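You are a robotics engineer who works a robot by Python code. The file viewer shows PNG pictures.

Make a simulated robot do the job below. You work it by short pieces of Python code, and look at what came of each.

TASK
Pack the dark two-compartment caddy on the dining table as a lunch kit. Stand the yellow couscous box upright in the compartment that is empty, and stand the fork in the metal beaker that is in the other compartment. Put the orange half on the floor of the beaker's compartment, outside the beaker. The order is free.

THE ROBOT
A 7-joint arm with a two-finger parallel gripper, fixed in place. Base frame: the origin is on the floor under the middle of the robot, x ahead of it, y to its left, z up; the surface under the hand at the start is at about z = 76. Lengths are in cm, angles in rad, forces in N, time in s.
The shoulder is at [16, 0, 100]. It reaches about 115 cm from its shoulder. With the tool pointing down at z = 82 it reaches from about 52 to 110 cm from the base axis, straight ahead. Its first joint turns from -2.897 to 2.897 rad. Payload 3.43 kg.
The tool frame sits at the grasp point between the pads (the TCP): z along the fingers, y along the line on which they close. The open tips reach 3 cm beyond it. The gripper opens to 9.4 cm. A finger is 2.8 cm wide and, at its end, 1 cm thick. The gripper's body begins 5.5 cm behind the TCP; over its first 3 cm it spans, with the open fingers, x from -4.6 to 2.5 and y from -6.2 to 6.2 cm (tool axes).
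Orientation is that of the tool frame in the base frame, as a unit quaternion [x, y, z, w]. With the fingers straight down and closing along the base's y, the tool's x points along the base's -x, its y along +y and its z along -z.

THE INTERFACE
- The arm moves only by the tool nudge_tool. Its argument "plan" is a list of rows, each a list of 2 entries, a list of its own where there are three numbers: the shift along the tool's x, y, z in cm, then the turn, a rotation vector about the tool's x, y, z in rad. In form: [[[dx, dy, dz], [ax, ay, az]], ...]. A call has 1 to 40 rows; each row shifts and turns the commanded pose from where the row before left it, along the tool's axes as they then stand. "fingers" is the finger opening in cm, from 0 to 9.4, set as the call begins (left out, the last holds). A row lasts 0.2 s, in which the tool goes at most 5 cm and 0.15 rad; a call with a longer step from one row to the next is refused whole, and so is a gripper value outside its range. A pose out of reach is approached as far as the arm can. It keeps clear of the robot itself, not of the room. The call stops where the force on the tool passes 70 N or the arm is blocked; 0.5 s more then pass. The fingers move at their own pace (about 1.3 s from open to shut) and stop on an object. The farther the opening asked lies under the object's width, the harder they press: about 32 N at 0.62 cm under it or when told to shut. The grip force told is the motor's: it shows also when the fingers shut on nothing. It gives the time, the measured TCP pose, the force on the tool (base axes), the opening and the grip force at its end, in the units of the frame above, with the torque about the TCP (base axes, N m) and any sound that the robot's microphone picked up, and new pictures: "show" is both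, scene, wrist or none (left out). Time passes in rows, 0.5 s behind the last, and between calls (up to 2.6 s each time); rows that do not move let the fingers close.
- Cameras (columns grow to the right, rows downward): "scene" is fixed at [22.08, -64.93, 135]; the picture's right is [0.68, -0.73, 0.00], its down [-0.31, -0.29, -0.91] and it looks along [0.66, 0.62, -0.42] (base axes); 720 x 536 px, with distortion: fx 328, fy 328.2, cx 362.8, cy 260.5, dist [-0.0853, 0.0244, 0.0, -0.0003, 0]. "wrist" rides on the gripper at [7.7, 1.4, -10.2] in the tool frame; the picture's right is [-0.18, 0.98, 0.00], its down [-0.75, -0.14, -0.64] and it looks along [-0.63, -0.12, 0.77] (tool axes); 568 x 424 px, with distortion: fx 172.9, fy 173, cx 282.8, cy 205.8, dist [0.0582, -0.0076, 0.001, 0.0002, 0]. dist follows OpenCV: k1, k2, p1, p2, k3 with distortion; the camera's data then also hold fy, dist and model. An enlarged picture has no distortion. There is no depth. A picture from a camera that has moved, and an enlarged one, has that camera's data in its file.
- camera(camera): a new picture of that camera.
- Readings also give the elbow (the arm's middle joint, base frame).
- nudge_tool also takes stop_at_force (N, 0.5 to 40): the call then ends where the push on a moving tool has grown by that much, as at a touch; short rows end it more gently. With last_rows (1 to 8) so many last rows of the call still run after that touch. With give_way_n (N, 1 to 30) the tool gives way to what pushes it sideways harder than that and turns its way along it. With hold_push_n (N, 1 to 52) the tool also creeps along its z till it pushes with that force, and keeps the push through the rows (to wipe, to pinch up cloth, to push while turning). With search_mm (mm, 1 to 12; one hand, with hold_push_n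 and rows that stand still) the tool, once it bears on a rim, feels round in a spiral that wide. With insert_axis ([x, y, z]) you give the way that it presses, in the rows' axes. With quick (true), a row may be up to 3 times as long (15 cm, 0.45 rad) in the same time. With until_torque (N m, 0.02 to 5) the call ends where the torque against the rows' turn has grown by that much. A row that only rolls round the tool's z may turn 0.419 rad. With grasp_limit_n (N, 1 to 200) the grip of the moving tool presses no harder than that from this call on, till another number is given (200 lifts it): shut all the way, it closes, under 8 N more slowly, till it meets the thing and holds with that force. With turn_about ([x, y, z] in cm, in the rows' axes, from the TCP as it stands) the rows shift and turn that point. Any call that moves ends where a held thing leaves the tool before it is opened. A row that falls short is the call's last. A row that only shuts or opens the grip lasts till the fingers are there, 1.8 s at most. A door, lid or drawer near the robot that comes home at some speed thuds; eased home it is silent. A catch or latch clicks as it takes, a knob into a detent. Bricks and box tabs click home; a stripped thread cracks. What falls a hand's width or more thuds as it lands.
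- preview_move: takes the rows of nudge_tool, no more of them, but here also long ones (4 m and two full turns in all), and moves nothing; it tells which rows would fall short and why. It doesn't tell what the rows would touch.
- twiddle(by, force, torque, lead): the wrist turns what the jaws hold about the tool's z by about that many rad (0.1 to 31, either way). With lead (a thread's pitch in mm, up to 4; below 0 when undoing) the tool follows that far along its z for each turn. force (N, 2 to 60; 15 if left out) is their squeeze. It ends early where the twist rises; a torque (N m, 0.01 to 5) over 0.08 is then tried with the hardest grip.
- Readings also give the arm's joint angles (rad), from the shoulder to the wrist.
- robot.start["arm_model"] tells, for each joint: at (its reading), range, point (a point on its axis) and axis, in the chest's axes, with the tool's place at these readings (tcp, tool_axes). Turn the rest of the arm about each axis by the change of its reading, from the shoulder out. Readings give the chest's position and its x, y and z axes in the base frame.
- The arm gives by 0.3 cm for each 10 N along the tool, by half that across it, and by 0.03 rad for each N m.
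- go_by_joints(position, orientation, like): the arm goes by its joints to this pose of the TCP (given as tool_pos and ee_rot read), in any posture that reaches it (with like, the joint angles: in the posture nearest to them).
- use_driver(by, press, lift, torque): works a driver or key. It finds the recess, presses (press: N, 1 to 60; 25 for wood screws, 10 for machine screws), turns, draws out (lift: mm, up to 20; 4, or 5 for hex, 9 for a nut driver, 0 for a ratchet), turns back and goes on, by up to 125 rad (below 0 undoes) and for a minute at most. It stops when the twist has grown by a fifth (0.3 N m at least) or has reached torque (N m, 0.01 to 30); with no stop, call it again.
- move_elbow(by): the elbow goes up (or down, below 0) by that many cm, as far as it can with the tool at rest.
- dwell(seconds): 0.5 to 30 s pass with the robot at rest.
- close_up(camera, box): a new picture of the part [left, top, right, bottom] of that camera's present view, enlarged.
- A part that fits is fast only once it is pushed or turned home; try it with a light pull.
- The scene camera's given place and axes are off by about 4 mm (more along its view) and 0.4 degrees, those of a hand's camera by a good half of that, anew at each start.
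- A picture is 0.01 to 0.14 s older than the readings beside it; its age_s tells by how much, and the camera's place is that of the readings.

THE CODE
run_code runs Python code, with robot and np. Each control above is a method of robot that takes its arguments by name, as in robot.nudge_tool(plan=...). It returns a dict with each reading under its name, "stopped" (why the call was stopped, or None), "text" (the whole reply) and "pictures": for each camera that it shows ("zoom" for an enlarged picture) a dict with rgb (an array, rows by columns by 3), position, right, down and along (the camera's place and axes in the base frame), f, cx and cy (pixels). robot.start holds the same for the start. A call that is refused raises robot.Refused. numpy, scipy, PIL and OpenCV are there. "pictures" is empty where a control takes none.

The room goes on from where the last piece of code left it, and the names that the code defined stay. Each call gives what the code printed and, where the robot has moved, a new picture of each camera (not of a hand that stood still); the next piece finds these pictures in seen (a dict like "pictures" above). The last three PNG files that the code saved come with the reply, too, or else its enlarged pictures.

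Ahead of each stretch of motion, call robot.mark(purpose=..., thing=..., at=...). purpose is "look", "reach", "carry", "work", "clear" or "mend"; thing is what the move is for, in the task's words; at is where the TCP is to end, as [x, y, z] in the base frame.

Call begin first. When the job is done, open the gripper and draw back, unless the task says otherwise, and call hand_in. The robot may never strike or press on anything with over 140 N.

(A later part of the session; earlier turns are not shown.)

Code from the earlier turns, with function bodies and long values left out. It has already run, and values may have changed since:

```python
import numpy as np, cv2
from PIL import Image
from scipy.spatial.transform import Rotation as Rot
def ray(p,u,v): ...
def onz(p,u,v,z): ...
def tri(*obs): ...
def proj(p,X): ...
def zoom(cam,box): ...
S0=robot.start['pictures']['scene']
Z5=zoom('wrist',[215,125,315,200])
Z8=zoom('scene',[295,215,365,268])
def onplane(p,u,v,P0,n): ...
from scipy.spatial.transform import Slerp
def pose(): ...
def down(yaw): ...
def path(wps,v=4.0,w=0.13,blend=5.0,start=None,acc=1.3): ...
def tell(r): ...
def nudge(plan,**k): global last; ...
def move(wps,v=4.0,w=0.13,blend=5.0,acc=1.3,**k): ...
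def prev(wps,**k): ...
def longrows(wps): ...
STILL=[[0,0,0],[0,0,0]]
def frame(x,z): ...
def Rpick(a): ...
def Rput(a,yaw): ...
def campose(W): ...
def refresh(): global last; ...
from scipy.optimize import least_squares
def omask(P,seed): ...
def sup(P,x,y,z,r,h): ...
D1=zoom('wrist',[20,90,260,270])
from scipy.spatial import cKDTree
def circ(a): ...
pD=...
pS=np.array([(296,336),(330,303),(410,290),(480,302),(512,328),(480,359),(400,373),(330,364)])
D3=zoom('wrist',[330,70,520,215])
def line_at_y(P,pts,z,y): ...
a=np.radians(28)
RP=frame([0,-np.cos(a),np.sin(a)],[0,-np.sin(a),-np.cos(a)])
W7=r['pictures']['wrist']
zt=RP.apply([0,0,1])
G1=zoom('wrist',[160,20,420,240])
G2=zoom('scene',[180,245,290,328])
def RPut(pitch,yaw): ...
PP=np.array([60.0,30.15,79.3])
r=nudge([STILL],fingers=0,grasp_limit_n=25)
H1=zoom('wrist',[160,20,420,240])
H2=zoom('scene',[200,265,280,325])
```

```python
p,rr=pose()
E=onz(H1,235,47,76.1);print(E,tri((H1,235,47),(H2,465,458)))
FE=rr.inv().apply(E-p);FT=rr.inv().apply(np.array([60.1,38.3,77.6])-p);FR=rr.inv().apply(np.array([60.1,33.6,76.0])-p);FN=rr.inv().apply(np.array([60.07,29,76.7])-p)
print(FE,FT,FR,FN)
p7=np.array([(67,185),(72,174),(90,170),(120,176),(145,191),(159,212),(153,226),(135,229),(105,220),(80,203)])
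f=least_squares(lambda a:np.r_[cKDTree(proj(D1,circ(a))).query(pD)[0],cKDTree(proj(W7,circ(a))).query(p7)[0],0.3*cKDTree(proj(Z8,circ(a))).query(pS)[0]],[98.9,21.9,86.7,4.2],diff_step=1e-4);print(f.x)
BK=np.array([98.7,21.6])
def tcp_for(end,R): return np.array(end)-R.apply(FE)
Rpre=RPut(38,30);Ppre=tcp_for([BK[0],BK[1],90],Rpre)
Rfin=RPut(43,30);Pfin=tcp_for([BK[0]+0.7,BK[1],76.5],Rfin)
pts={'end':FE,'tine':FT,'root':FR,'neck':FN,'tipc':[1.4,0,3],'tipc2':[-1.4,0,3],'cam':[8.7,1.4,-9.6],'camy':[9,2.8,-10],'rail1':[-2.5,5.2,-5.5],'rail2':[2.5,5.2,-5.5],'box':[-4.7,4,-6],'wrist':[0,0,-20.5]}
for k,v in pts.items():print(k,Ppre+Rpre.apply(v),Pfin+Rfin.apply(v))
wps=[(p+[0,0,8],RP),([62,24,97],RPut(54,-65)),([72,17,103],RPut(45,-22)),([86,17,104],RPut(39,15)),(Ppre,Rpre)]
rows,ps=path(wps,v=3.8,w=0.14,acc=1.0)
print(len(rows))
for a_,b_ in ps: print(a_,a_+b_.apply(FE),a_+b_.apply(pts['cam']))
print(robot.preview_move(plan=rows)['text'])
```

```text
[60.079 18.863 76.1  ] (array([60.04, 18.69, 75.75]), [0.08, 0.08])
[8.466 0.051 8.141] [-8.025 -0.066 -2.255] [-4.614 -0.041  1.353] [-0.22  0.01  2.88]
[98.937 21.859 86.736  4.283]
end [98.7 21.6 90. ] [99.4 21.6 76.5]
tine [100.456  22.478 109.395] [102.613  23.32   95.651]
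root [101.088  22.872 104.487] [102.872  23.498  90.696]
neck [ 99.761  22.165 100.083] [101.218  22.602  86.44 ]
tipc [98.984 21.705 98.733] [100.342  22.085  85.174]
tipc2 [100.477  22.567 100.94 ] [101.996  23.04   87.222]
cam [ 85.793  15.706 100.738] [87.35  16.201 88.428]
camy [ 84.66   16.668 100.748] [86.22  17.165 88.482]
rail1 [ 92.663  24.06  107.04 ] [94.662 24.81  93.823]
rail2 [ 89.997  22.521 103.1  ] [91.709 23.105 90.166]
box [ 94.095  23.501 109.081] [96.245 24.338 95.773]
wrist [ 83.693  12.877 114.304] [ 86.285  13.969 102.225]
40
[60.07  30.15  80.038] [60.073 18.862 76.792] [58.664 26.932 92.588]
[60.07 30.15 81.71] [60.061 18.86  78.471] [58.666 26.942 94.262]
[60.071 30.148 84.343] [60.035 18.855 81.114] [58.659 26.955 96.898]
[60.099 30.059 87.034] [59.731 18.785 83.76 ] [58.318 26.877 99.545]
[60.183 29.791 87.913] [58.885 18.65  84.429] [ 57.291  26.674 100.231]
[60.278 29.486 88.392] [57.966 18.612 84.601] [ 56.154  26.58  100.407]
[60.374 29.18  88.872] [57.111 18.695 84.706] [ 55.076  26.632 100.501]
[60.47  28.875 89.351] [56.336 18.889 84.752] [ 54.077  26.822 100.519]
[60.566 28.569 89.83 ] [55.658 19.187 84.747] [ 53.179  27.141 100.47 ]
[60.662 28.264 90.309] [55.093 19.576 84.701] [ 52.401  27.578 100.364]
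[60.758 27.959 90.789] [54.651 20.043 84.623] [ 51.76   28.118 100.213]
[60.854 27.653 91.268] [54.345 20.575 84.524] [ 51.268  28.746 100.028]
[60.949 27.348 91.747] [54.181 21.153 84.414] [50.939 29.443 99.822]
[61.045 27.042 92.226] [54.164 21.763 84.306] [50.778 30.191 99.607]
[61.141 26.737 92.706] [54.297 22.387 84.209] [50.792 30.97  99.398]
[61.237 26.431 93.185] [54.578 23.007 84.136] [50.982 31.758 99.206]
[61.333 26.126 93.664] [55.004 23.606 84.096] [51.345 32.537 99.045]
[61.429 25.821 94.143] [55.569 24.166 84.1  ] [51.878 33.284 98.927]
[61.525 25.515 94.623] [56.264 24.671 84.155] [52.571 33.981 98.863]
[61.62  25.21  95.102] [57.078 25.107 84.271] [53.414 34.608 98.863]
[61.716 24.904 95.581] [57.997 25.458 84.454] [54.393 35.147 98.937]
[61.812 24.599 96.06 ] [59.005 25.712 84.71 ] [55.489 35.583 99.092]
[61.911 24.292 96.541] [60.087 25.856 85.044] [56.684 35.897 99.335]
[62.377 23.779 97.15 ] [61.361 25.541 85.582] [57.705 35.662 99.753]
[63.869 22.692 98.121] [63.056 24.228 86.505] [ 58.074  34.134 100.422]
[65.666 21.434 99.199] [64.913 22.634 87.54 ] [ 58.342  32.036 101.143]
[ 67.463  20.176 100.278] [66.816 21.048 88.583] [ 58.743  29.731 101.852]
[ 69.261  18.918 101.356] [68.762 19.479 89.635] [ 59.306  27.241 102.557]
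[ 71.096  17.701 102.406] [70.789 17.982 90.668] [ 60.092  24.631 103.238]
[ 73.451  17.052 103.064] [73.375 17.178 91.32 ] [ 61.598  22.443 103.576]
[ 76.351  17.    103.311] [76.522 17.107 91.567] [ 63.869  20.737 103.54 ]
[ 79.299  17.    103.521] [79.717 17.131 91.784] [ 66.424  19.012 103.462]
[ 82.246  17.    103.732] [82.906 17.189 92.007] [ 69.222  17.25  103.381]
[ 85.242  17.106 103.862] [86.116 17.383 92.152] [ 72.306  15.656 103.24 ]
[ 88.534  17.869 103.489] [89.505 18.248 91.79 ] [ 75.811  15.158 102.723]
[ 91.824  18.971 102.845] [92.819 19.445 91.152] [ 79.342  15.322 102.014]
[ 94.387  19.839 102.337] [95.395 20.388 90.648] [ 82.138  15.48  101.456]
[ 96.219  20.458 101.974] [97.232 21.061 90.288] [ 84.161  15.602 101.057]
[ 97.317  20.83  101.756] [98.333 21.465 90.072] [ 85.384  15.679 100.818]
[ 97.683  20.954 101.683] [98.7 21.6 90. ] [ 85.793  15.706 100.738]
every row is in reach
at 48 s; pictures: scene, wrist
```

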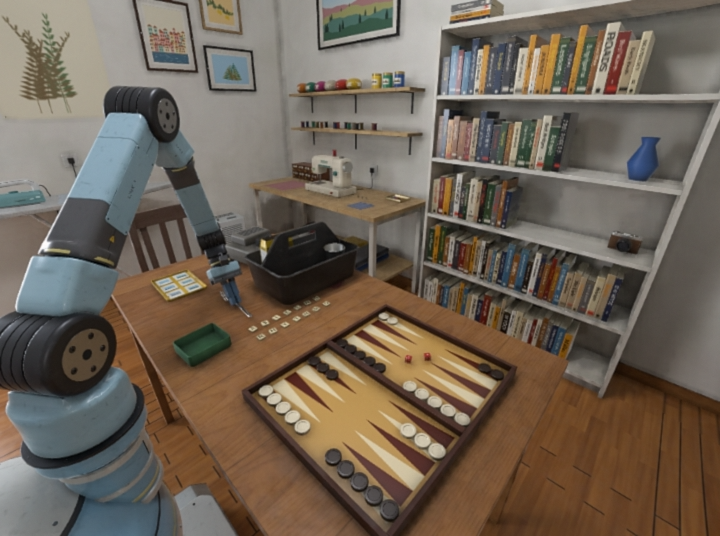

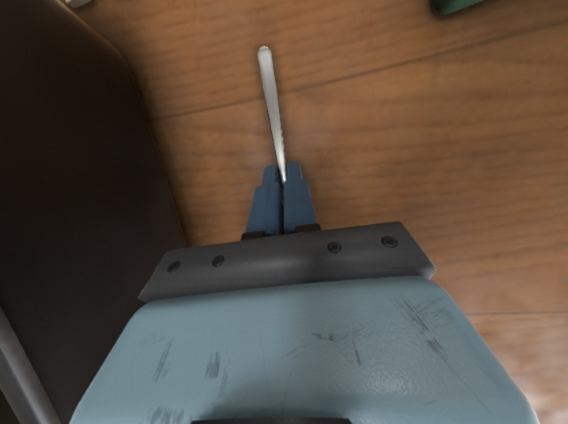

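```python
sl=Slerp([0,1],Rot.concatenate([rr,Rpre]));print((rr.inv()*Rpre).magnitude())
wps=[(p+[0,0,6],rr),([63,25,96],sl(0.3)),([72,19.5,103],sl(0.62)),([86,19,104],sl(0.95)),(Ppre,Rpre)]
rows,ps=path(wps,v=3.6,w=0.14,acc=1.0)
print(len(rows))
for a_,b_ in ps: print(a_,a_+b_.apply(FE),a_+b_.apply(FT),a_+b_.apply(pts['cam']),a_+b_.apply(pts['wrist']))
print(robot.preview_move(plan=rows)['text'])
```

```text
1.6902000773422197
21
[60.07  30.15  80.021] [60.079 18.863 76.771] [60.1   38.3   78.271] [58.664 26.928 92.569] [59.993 39.716 98.152]
[60.071 30.148 81.651] [60.079 18.862 78.399] [60.102 38.298 79.902] [58.664 26.925 94.198] [59.993 39.712 99.783]
[60.139 30.028 84.184] [60.095 18.771 80.833] [60.229 38.193 82.507] [58.649 26.703 96.695] [ 60.028  39.432 102.399]
[60.613 29.195 87.25 ] [60.228 18.173 83.212] [61.098 37.435 86.084] [58.535 25.191 99.475] [ 60.228  37.482 105.997]
[61.372 27.861 90.083] [60.515 17.329 84.955] [62.457 36.12  89.769] [ 58.321  22.862 101.724] [ 60.416  34.324 109.515]
[62.149 26.497 92.902] [60.912 16.605 86.692] [63.793 34.649 93.487] [ 58.076  20.617 103.794] [ 60.448  31.084 112.81 ]
[63.171 25.134 95.54 ] [61.661 16.01  88.299] [65.311 33.05  97.037] [ 58.067  18.525 105.544] [ 60.574  27.865 115.69 ]
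[65.023 23.769 97.561] [63.355 15.527 89.36 ] [67.586 31.327 99.967] [ 58.898  16.598 106.554] [ 61.398  24.698 117.716]
[67.249 22.404 99.304] [65.54  15.143 90.232] [ 70.154  29.488 102.6  ] [ 60.131  14.846 107.181] [ 62.48   21.618 119.227]
[ 69.483  21.039 101.041] [67.852 14.84  91.199] [ 72.645  27.541 105.19 ] [ 61.42   13.279 107.716] [ 63.476  18.656 120.496]
[ 71.895  19.869 102.544] [70.456 14.794 92.05 ] [ 75.222  25.691 107.496] [ 62.948  12.092 107.954] [ 64.578  16.034 121.306]
[ 74.95   19.404 103.2  ] [73.817 15.494 92.182] [ 78.348  24.461 108.888] [ 65.198  11.797 107.304] [ 66.274  14.29  121.055]
[ 78.312  19.275 103.451] [77.592 16.55  92.049] [ 81.686  23.496 109.798] [ 67.849  12.022 106.233] [ 68.253  13.077 120.204]
[ 81.682  19.154 103.692] [81.475 17.615 92.049] [ 84.937  22.483 110.606] [ 70.614  12.433 105.157] [ 70.241  12.087 119.165]
[ 85.049  19.103 103.841] [85.392 18.631 92.11 ] [ 88.113  21.577 111.188] [ 73.529  13.017 104.126] [ 72.363  11.441 118.004]
[ 88.401  19.414 103.508] [89.06  19.487 91.781] [ 91.335  21.432 111.045] [ 76.686  13.714 103.192] [ 75.078  11.521 116.942]
[ 91.743  19.96  102.861] [92.535 20.252 91.146] [ 94.619  21.792 110.468] [ 79.958  14.427 102.305] [ 78.166  11.991 115.992]
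[ 94.342  20.395 102.346] [95.231 20.843 90.643] [ 97.173  22.093 110.   ] [ 82.509  14.984 101.619] [ 80.583  12.375 115.255]
[ 96.198  20.706 101.978] [97.158 21.264 90.285] [ 98.997  22.307 109.665] [ 84.333  15.385 101.129] [ 82.311  12.653 114.727]
[ 97.312  20.892 101.757] [98.314 21.516 90.071] [100.091  22.436 109.463] [ 85.428  15.625 100.836] [ 83.348  12.821 114.41 ]
[ 97.683  20.954 101.683] [98.7 21.6 90. ] [100.456  22.478 109.395] [ 85.793  15.706 100.738] [ 83.693  12.877 114.304]
every row is in reach
at 48 s; pictures: scene, wrist
```

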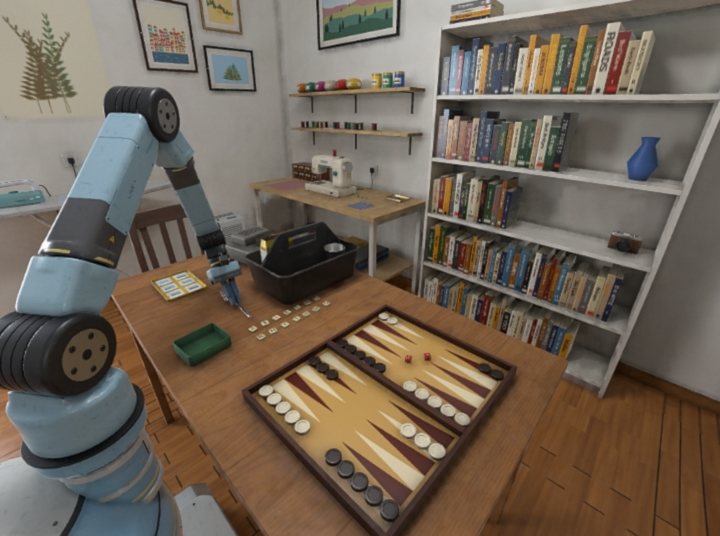

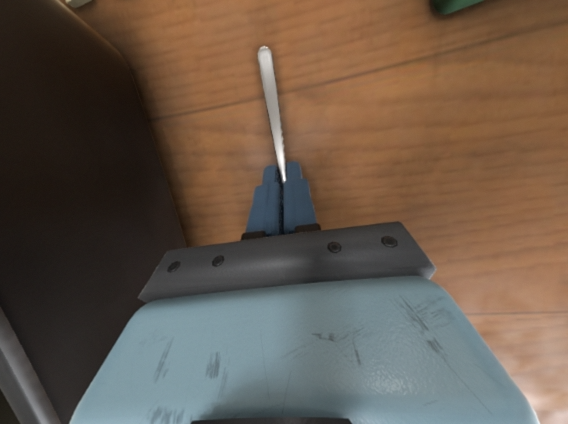

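```python
robot.mark(purpose='carry',thing='fork',at=Pfin.round(1).tolist())
r=nudge(rows,show='wrist');W9=r['pictures']['wrist']
I1=zoom('wrist',[160,0,420,220]);I2=zoom('scene',[270,165,390,285])
```

```text
{'stopped': None, 't': 52.3, 'tool_pos': [97.71, 20.82, 101.76], 'ee_rot': [-0.234, 0.868, 0.11, 0.425], 'ft_force': [-0.2, 1.1, -1.8], 'torque': [-0.01, 0.02, 0.02], 'width': 0.73, 'finger_force': 23.4, 'joint angles': [0.159, 0.646, 0.497, 1.649, 0.487, 0.047, -0.888], 'elbow': [48.71, -2.97, 137.64]}
  > joints allow a turn about the tool's z of: [4.712, -3.84]
at 52 s; pictures: scene, wrist, 074_zoom.png, 075_zoom.png
```

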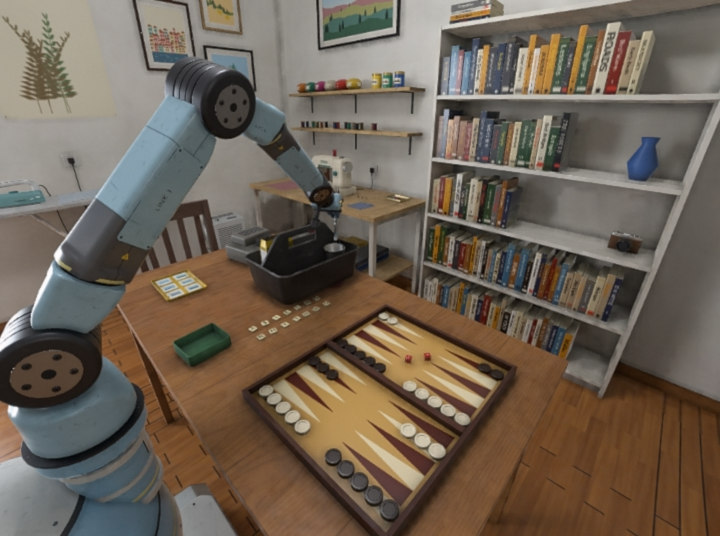

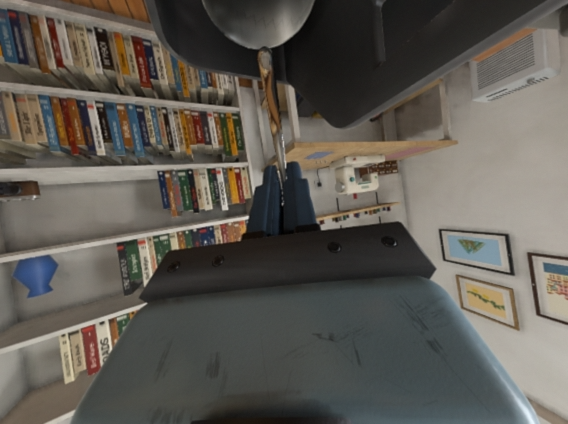

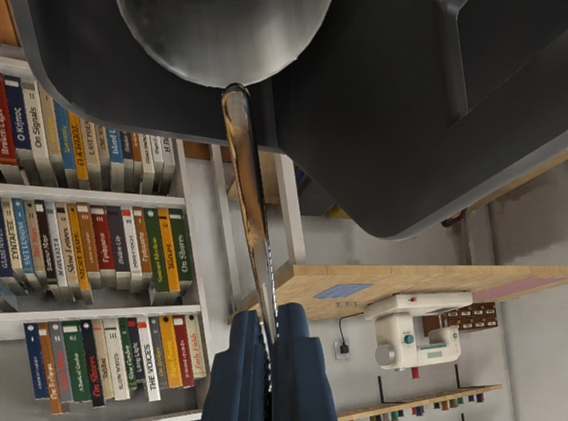

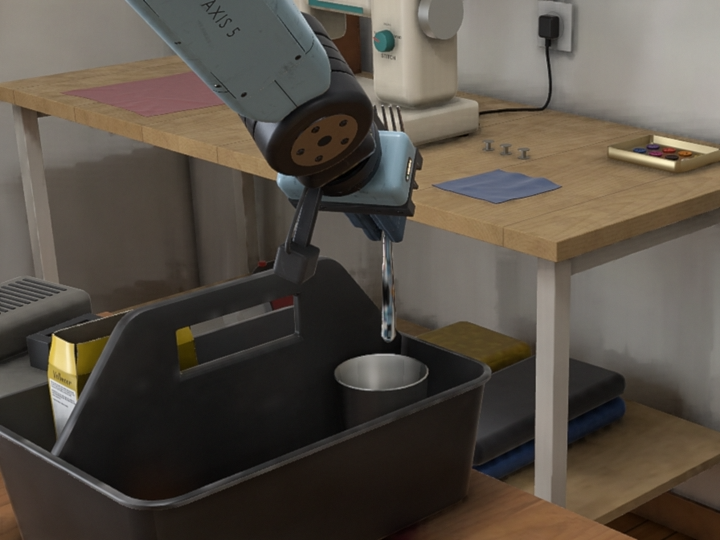

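```python
pI=np.array([(117,5),(130,33),(160,65),(195,83),(215,87),(262,81),(295,61),(318,32),(330,5)])
f=least_squares(lambda a:np.r_[cKDTree(proj(D1,circ(a))).query(pD)[0],cKDTree(proj(I1,circ(a))).query(pI)[0],0.2*cKDTree(proj(Z8,circ(a))).query(pS)[0]],[98.9,21.9,86.7,4.2],diff_step=1e-4);print(f.x,f.fun)
for z in (86.7,87.2):
    f=least_squares(lambda a:cKDTree(proj(I1,circ([a[0],a[1],z,a[2]]))).query(pI)[0],[98.9,21.9,4.2],diff_step=1e-4);print(z,f.x)
p,rr=pose()
print(tri((I1,235,84),(I2,388,342)),p+rr.apply(FE))
print('div far',tri((I1,279,147),(D1,196,345)),tri((I1,279,147),(I2,402,335)),'hole',tri((I1,468,112),(I2,300,335)))
print('cam low',onplane(I2,297,284,W9['position'],[0.66,0.75,0]),p+rr.apply(pts['cam']))
```

```text
[98.562 21.592 87.032  4.193] [2.578 1.931 2.092 2.252 0.711 0.631 2.262 3.082 3.222 0.974 0.568 1.148
 4.532 4.062 1.42  0.427 1.09  1.173 0.811 1.529 2.111 0.07  1.526 1.822
 2.433 0.949 0.859 1.151 1.163]
86.7 [98.75  21.569  4.36 ]
87.2 [98.336 21.372  4.218]
(array([99.74, 21.88, 89.16]), [0.15, 0.15]) [98.783 21.39  90.078]
div far (array([106.49,  27.46,  86.72]), [0.08, 0.08]) (array([106.59,  27.56,  86.39]), [0.2, 0.2]) hole (array([104.  ,  41.07,  83.8 ]), [1.11, 1.11])
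cam low [85.547 15.903 99.337] [ 85.82   15.575 100.791]
at 52 s; pictures: none, as the robot has not moved
```

```python
BK=np.array([98.55,21.55])
Rfin=RPut(46,27);Pfin=tcp_for([BK[0]-0.2,BK[1]-0.3,76.5],Rfin)
for k,v in pts.items():print(k,Pfin+Rfin.apply(v))
rows,ps=path([(Pfin+[0,0,1.6],Rfin)],v=2.0,acc=0.8)
t=robot.preview_move(plan=rows)['text'];print(t)
if 'every row is in reach' in t:
    robot.mark(purpose='carry',thing='fork',at=Pfin.round(1).tolist())
    r=nudge(rows,show='wrist');W10=r['pictures']['wrist']
    J1=zoom('wrist',[170,60,400,232]);J2=zoom('scene',[275,195,375,280])
```

```text
end [98.35 21.25 76.5 ]
tine [102.538  23.252  95.434]
root [102.574  23.299  90.469]
neck [100.679  22.391  86.318]
tipc [99.72  21.89  85.107]
tipc2 [101.514  22.805  87.052]
cam [86.607 16.78  89.099]
camy [85.531 17.804 89.179]
rail1 [94.598 25.117 93.93 ]
rail2 [91.393 23.484 90.457]
box [96.243 24.608 95.818]
wrist [ 86.072  14.937 102.984]
every row is in reach
{'stopped': None, 't': 54.6, 'tool_pos': [98.51, 21.46, 89.86], 'ee_rot': [-0.215, 0.901, 0.09, 0.365], 'ft_force': [0.8, -0.6, -1.0], 'torque': [0.02, -0.02, 0.02], 'width': 0.73, 'finger_force': 23.7, 'joint angles': [-0.012, 0.777, 0.297, 1.607, 0.496, 0.042, -0.808], 'elbow': [53.59, 1.46, 132.81]}
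  > joints allow a turn about the tool's z of: [4.538, -3.84]
at 55 s; pictures: scene, wrist, 079_zoom.png, 080_zoom.png
```

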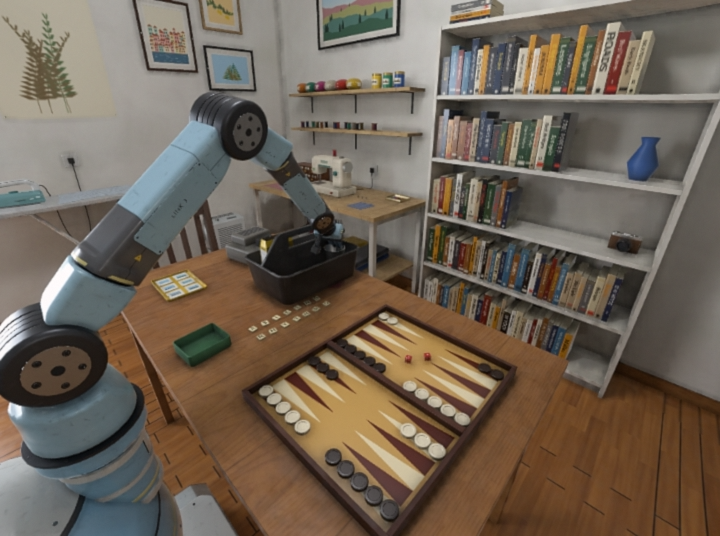

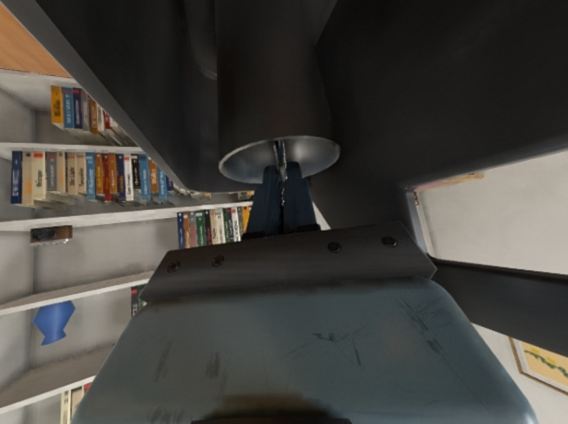

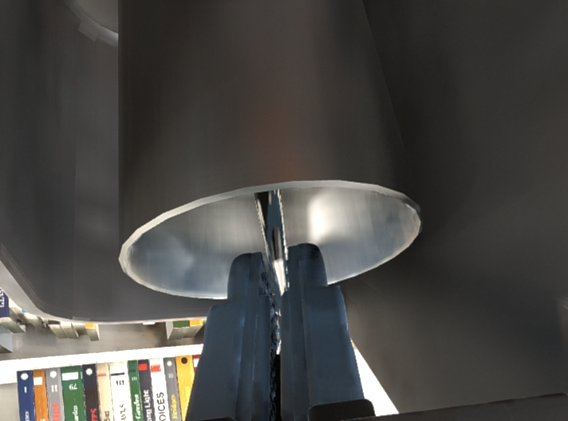

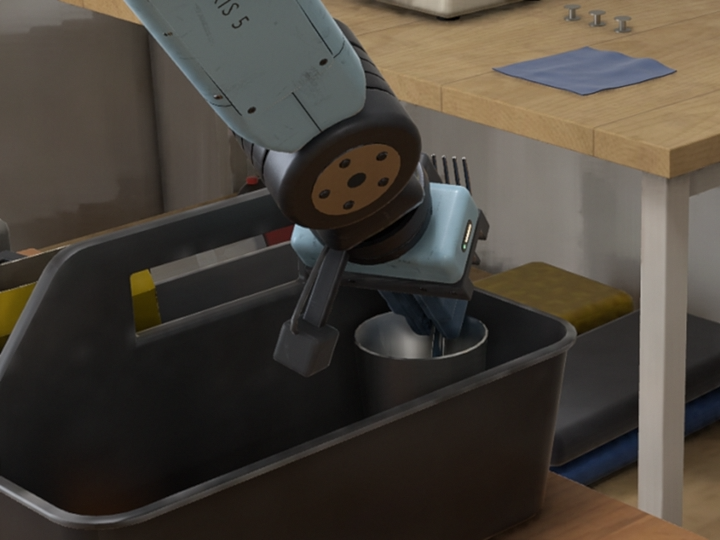

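```python
pJ=np.array([(120,257),(135,232),(180,207),(250,187),(320,181),(380,187),(415,205),(420,225),(400,254),(350,279),(200,299),(150,288),(126,272)])
f=least_squares(lambda a:np.r_[cKDTree(proj(J1,circ(a))).query(pJ)[0],cKDTree(proj(I1,circ(a))).query(pI)[0]],[98.6,21.6,87,4.2],diff_step=1e-4);print(f.x,np.abs(f.fun).max())
p,rr=pose();print(p+rr.apply(FE),Pfin)
d=rr.inv().apply(Pfin+[0,0,-0.1]-p)/12
r=nudge([[d.tolist(),[0,0,0]]]*12,stop_at_force=2.5,show='wrist')
K1=zoom('wrist',[170,60,400,232]);K2=zoom('scene',[275,195,375,280])
```

```text
[97.687 21.173 87.92   4.033] 3.279522872095219
[98.104 21.38  78.122] [98.76  21.402 88.237]
{'stopped': "stopped in row 3: the force on the tool changed by as much as was asked; the commanded pose now lies on the row's line, as far along as the tool got", 't': 55.6, 'tool_pos': [98.5, 21.49, 89.85], 'ee_rot': [-0.215, 0.901, 0.09, 0.365], 'ft_force': [-0.8, -0.1, -0.1], 'torque': [0.02, 0.02, -0.03], 'width': 0.73, 'finger_force': 23.6, 'joint angles': [-0.012, 0.777, 0.297, 1.607, 0.496, 0.042, -0.808], 'elbow': [53.59, 1.46, 132.81]}
  > joints allow a turn about the tool's z of: [4.538, -3.84]
  > stopped in row 3: the force on the tool changed by as much as was asked; the commanded pose now lies on the row's line, as far along as the tool got
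at 56 s; pictures: scene, wrist, 083_zoom.png, 084_zoom.png
```

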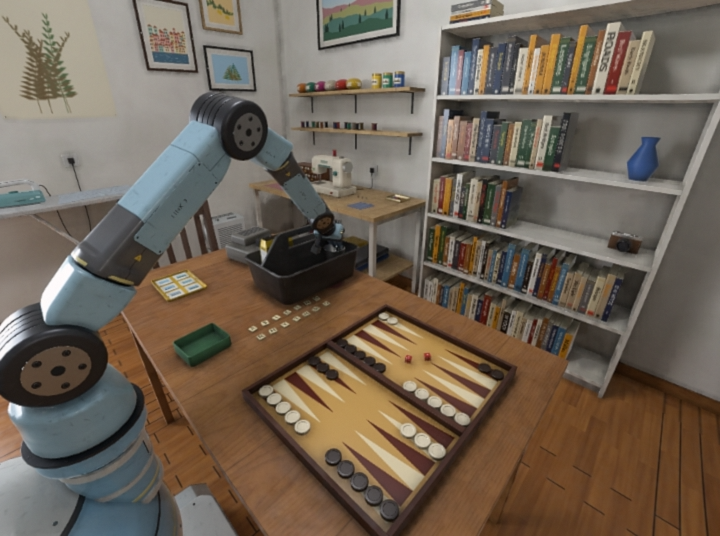

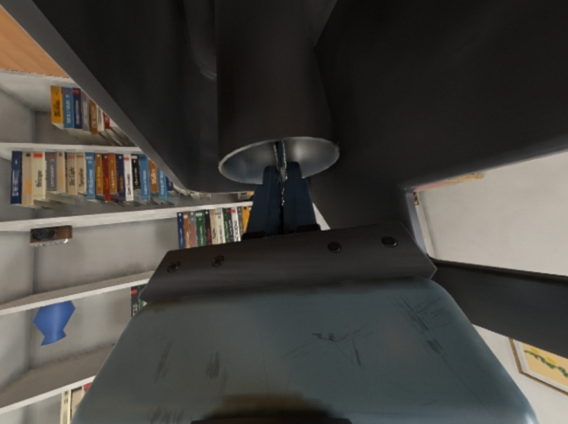

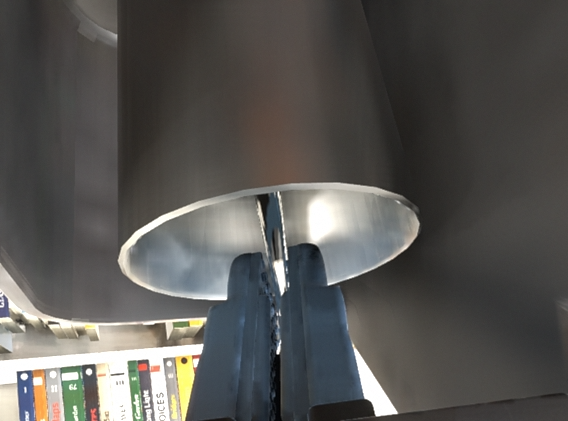

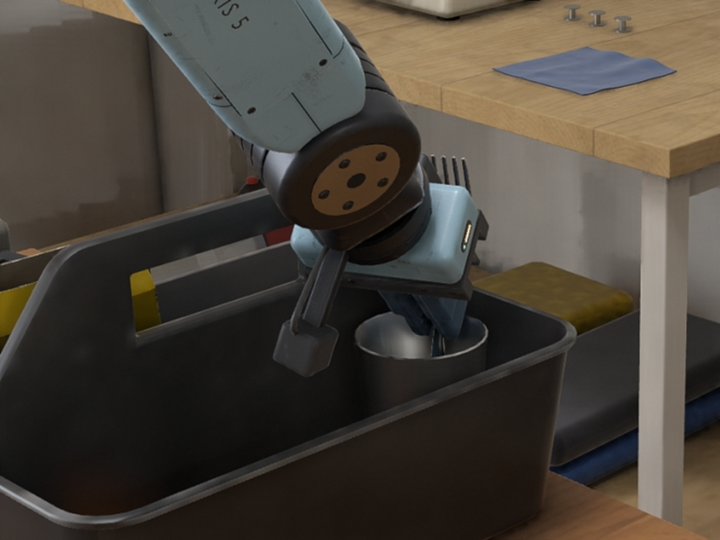

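```python
def adj(P,e):
    Q=dict(P);Rc=np.c_[P['right'],P['down'],P['along']];R2=Rc@Rot.from_rotvec(e[:3]).as_matrix()
    Q['right'],Q['down'],Q['along']=R2.T;Q['position']=np.array(P['position'])+Rc@e[3:];return Q
def rres(P,pp,a):
    X=np.array([onz(P,u,v,a[2]) for u,v in pp]);sg=np.sign(np.linalg.norm(X[:,:2]-a[:2],axis=1)-a[3])
    return sg*cKDTree(proj(P,circ(a))).query(pp)[0]
def res(a):
    e=a[4:10]*[.004,.004,.004,.2,.2,.2];s=a[10:16]*[.007,.007,.007,.4,.4,.6]
    return np.r_[rres(adj(D1,e),pD,a)/1.5,rres(adj(W7,e),p7,a),rres(adj(I1,e),pI,a)/1.5,rres(adj(J1,e),pJ,a)/1.5,rres(adj(Z8,s),pS,a)/1.5,a[4:]]
f=least_squares(res,np.r_[97.8,21.2,87.8,4.05,np.zeros(12)+1e-3],x_scale=1,diff_step=None);print(f.x,np.abs(f.fun).max())
p,rr=pose();B=f.x[:4]
for k,v in dict(pts,a=[-1.4,1.4,3],b=[-1.4,-1.4,3],c=[0,1.4,3],d=[0,-1.4,3]).items():
    X=p+rr.apply(v);print(k,X,np.linalg.norm(X[:2]-B[:2]).round(2))
print('div',tri((W10,403,189),(W9,381,60)))
```

```text
[97.68  20.958 87.877  4.001  0.994 -1.267  1.299 -0.873  0.023  0.003
  0.676 -0.085 -0.389 -0.113 -0.239 -0.233] 2.365997632830254
end [98.094 21.41  78.112] 0.61
tine [102.276  23.294  97.059] 5.16
root [102.314  23.371  92.095] 5.22
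neck [100.42   22.489  87.937] 3.14
tipc [99.461 21.997 86.723] 2.06
tipc2 [101.256  22.899  88.674] 4.07
cam [86.343 16.871 90.679] 12.05
camy [85.268 17.895 90.764] 12.78
rail1 [94.337 25.173 95.564] 5.38
rail2 [91.133 23.563 92.079] 7.05
box [95.982 24.652 97.449] 4.07
wrist [ 85.802  14.944 104.552] 13.31
a [100.621  24.147  88.681] 4.34
b [101.89   21.651  88.667] 4.27
c [99.724 23.696 87.706] 3.42
d [100.993  21.2    87.691] 3.32
div (array([97.67, 32.57, 90.17]), [0.06, 0.06])
at 56 s; pictures: none, as the robot has not moved
```

```python
Rfin=RPut(45,27);Pfin=tcp_for([97.3,20.85,76.45],Rfin)
for k,v in dict(pts,a=[-1.4,1.9,3],b=[-1.4,-1.9,3]).items():
    X=Pfin+Rfin.apply(v);print(k,X,np.linalg.norm(X[:2]-B[:2]).round(2))
robot.mark(purpose='carry',thing='fork',at=Pfin.round(1).tolist())
r=move([(Pfin+[0,0,0.7],Rfin),(Pfin,Rfin)],v=0.3,w=0.02,acc=0.15,blend=0.4,stop_at_force=4,show='wrist')
p,rr=pose();print(p+rr.apply(FE))
K1=zoom('wrist',[170,90,400,262]);K2=zoom('scene',[275,195,375,280])
```

```text
end [97.3  20.85 76.45] 0.4
tine [101.193  22.702  95.462] 3.92
root [101.306  22.788  90.499] 4.06
neck [99.476 21.913 86.311] 2.03
tipc [98.536 21.422 85.082] 0.97
tipc2 [100.3    22.321  87.062] 2.95
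cam [85.362 16.281 88.829] 13.18
camy [84.286 17.304 88.9  ] 13.88
rail1 [93.277 24.579 93.85 ] 5.7
rail2 [90.127 22.974 90.314] 7.82
box [94.893 24.055 95.759] 4.17
wrist [ 84.612  14.328 102.689] 14.65
a [99.437 24.014 87.062] 3.53
b [101.162  20.628  87.062] 3.5
10 rows
{'stopped': "stopped in row 10: the force on the tool changed by as much as was asked; the commanded pose now lies on the row's line, as far along as the tool got", 't': 58.5, 'tool_pos': [97.62, 20.82, 88.25], 'ee_rot': [-0.215, 0.899, 0.088, 0.371], 'ft_force': [0.3, -0.1, 0.3], 'torque': [-0.01, 0.05, 0.04], 'width': 0.73, 'finger_force': 23.4, 'joint angles': [0.04, 0.791, 0.36, 1.651, 0.471, -0.023, -0.827], 'elbow': [54.31, -0.21, 132.31]}
  > joints allow a turn about the tool's z of: [5.76, -4.189]
  > stopped in row 10: the force on the tool changed by as much as was asked; the commanded pose now lies on the row's line, as far along as the tool got
[97.368 20.733 76.508]
at 59 s; pictures: scene, wrist, 087_zoom.png, 088_zoom.png
```

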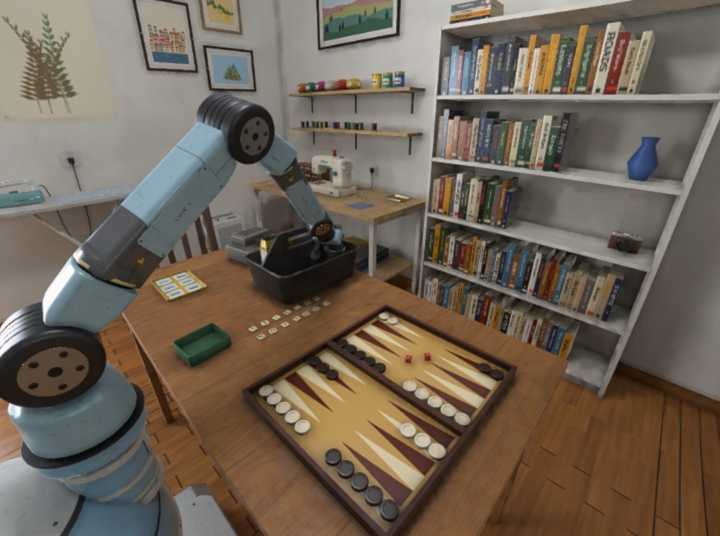

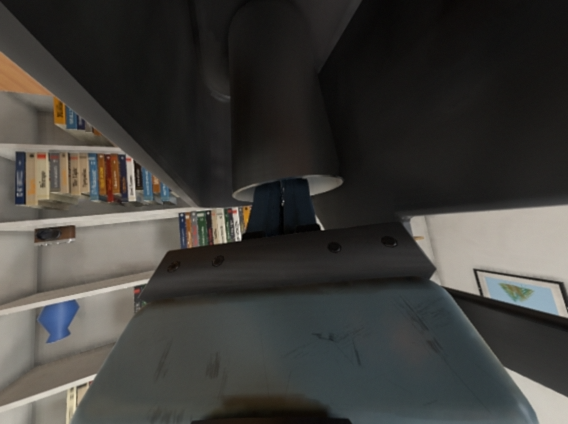

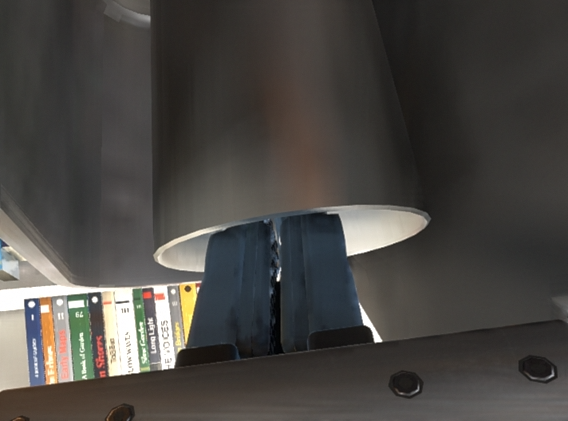

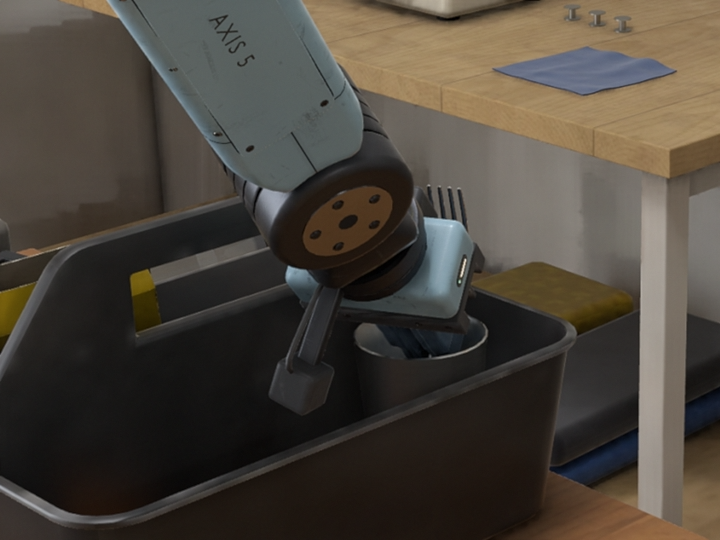

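```python
p,rr=pose();zt=rr.apply([0,0,1]);Pend=p-16*zt+[0,0,6]
robot.mark(purpose='clear',thing='fork',at=Pend.round(1).tolist())
r=nudge([STILL]*2,fingers=1.7)
L1=zoom('wrist',[170,90,400,262]);L2=zoom('scene',[275,195,375,280])
```

```text
{'stopped': None, 't': 59.3, 'tool_pos': [97.67, 20.9, 88.37], 'ee_rot': [-0.215, 0.899, 0.088, 0.37], 'ft_force': [-0.2, -0.6, 0.4], 'torque': [-0.02, 0.04, 0.0], 'width': 1.73, 'finger_force': 0.1, 'joint angles': [0.038, 0.791, 0.356, 1.649, 0.473, -0.019, -0.826], 'elbow': [54.02, 0.15, 132.24]}
  > mean force: [-0.36, 0.27, 0.06]
  > joints allow a turn about the tool's z of: [5.76, -4.189]
at 59 s; pictures: scene, wrist, 091_zoom.png, 092_zoom.png
```

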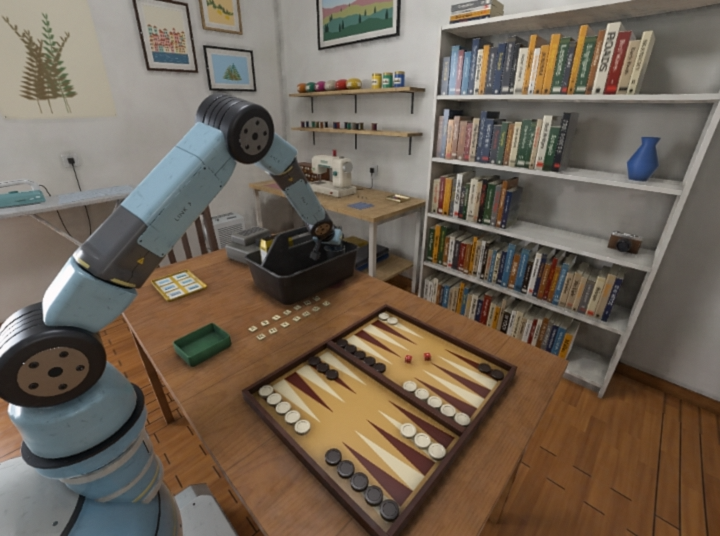

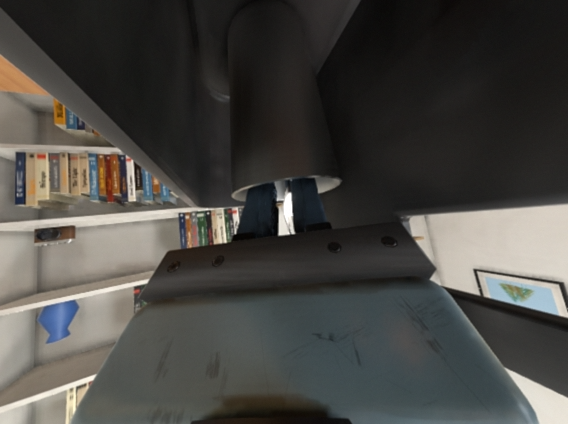

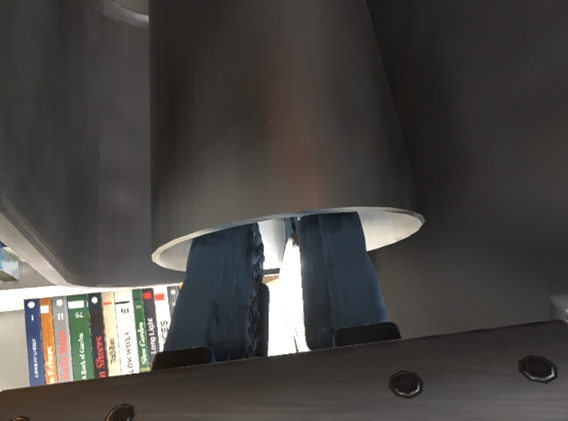

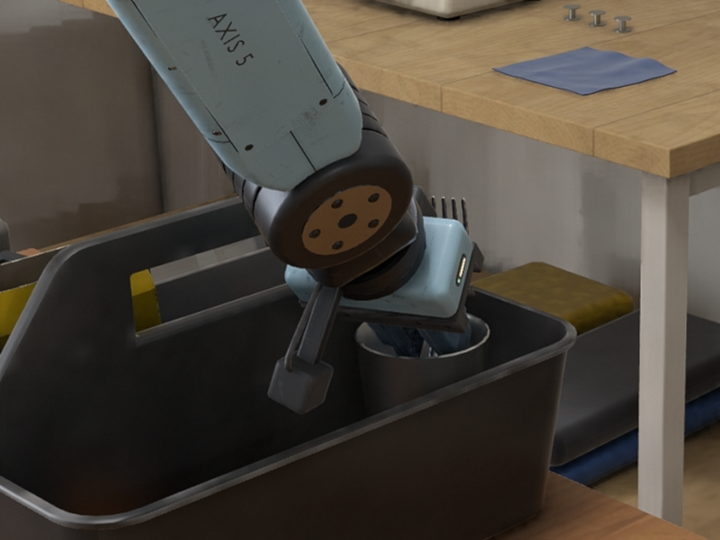

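```python
p,rr=pose();zt=rr.apply([0,0,1]);P1=p-8*zt+[0,0,0.5];Pend=np.array([82,14,108.])
robot.mark(purpose='clear',thing='fork',at=Pend.tolist())
r=move([(P1,rr)],v=2.2,acc=0.7)
r=move([(Pend,RPut(62,20))],fingers=9.4,show='wrist')
M1=zoom('wrist',[120,0,440,240]);M2=zoom('scene',[235,200,385,312]);M3=zoom('scene',[305,215,365,262])
```

```text
8 rows
{'stopped': None, 't': 61.4, 'tool_pos': [92.5, 18.49, 94.44], 'ee_rot': [-0.215, 0.899, 0.088, 0.37], 'ft_force': [0.2, 0.0, 0.9], 'torque': [0.0, 0.03, 0.03], 'width': 1.73, 'finger_force': 0.1, 'joint angles': [0.12, 0.634, 0.412, 1.799, 0.463, -0.003, -0.808], 'elbow': [48.86, -2.01, 137.95]}
  > joints allow a turn about the tool's z of: [6.109, -5.411]
8 rows
{'stopped': None, 't': 63.5, 'tool_pos': [82.1, 13.92, 108.14], 'ee_rot': [-0.17, 0.955, 0.043, 0.239], 'ft_force': [-0.4, 0.1, 0.7], 'torque': [-0.01, 0.0, 0.0], 'width': 9.36, 'finger_force': 0.0, 'joint angles': [-0.309, 0.291, -0.154, 1.85, 0.258, 0.532, -0.37], 'elbow': [33.47, 4.85, 146.53]}
  > joints allow a turn about the tool's z of: [4.014, -3.665]
at 63 s; pictures: scene, wrist, 096_zoom.png, 097_zoom.png, 098_zoom.png
```

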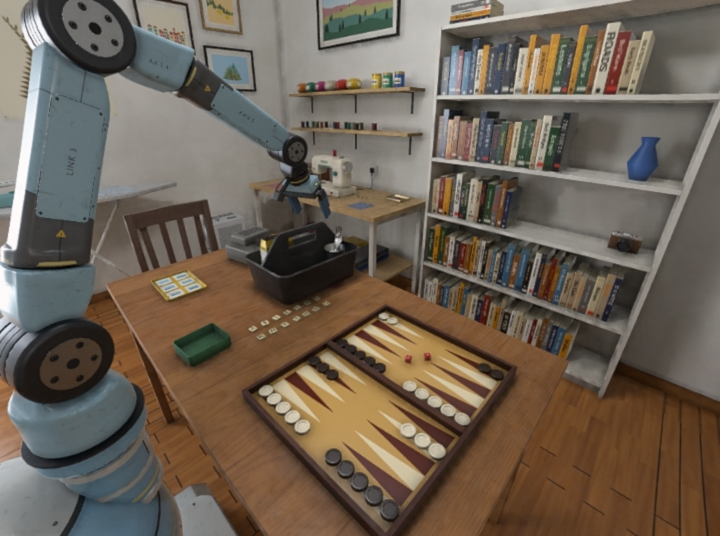

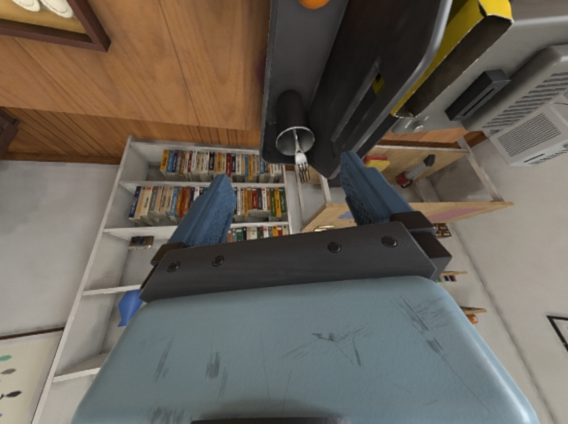

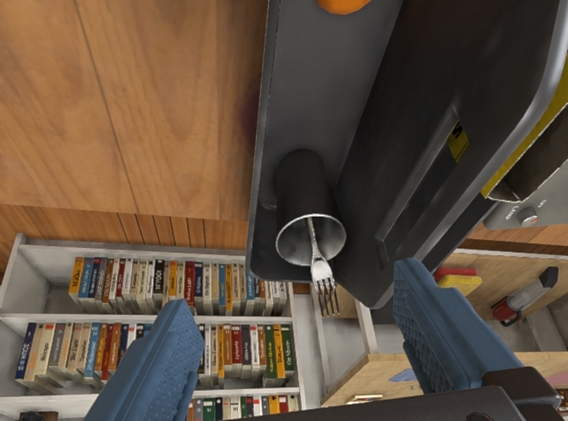

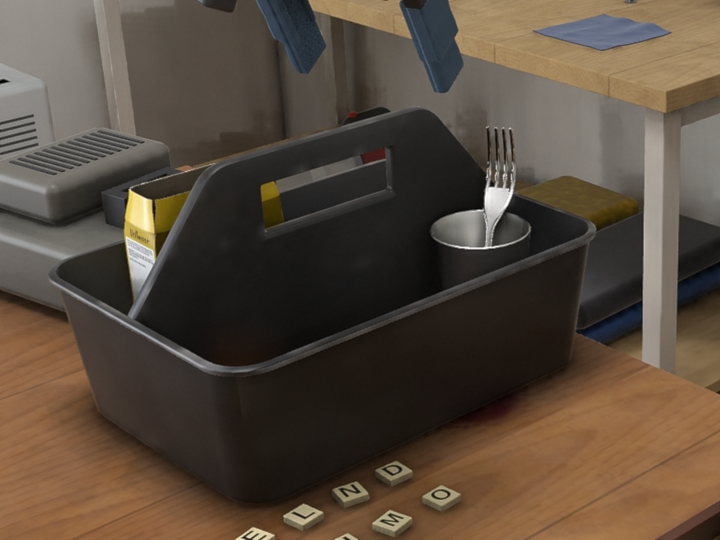

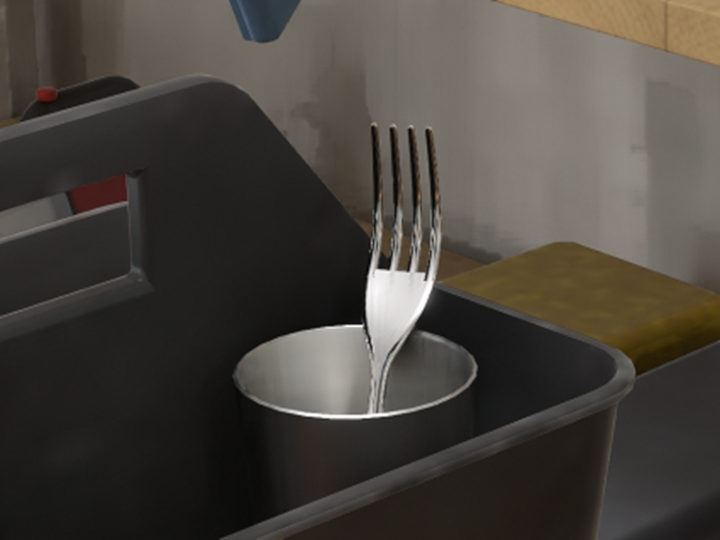

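```python
S=robot.camera(camera='scene')['pictures']['scene']
d=np.abs(cv2.GaussianBlur(S['rgb'],(3,3),0).astype(int)-cv2.GaussianBlur(S0['rgb'],(3,3),0).astype(int))
Image.fromarray(np.clip(d*4,0,255).astype(np.uint8)).save('diff.png')
print('tines',tri((M1,331,315),(M3,402,126)),'root',tri((M1,323,279),(M3,400,271)))
```

```text
tines (array([104.01,  24.74,  93.43]), [0.21, 0.21]) root (array([103.18,  24.12,  88.55]), [0.22, 0.22])
at 63 s; pictures: diff.png
```

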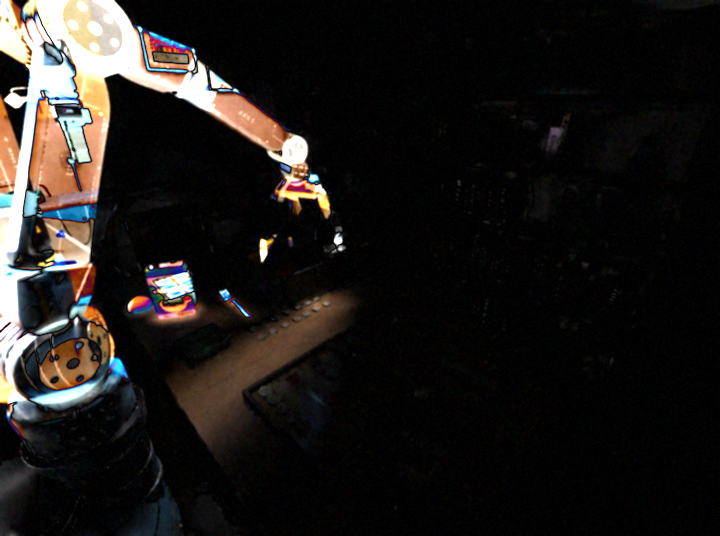

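Request:
hand_in()

```text
Handed in.
```

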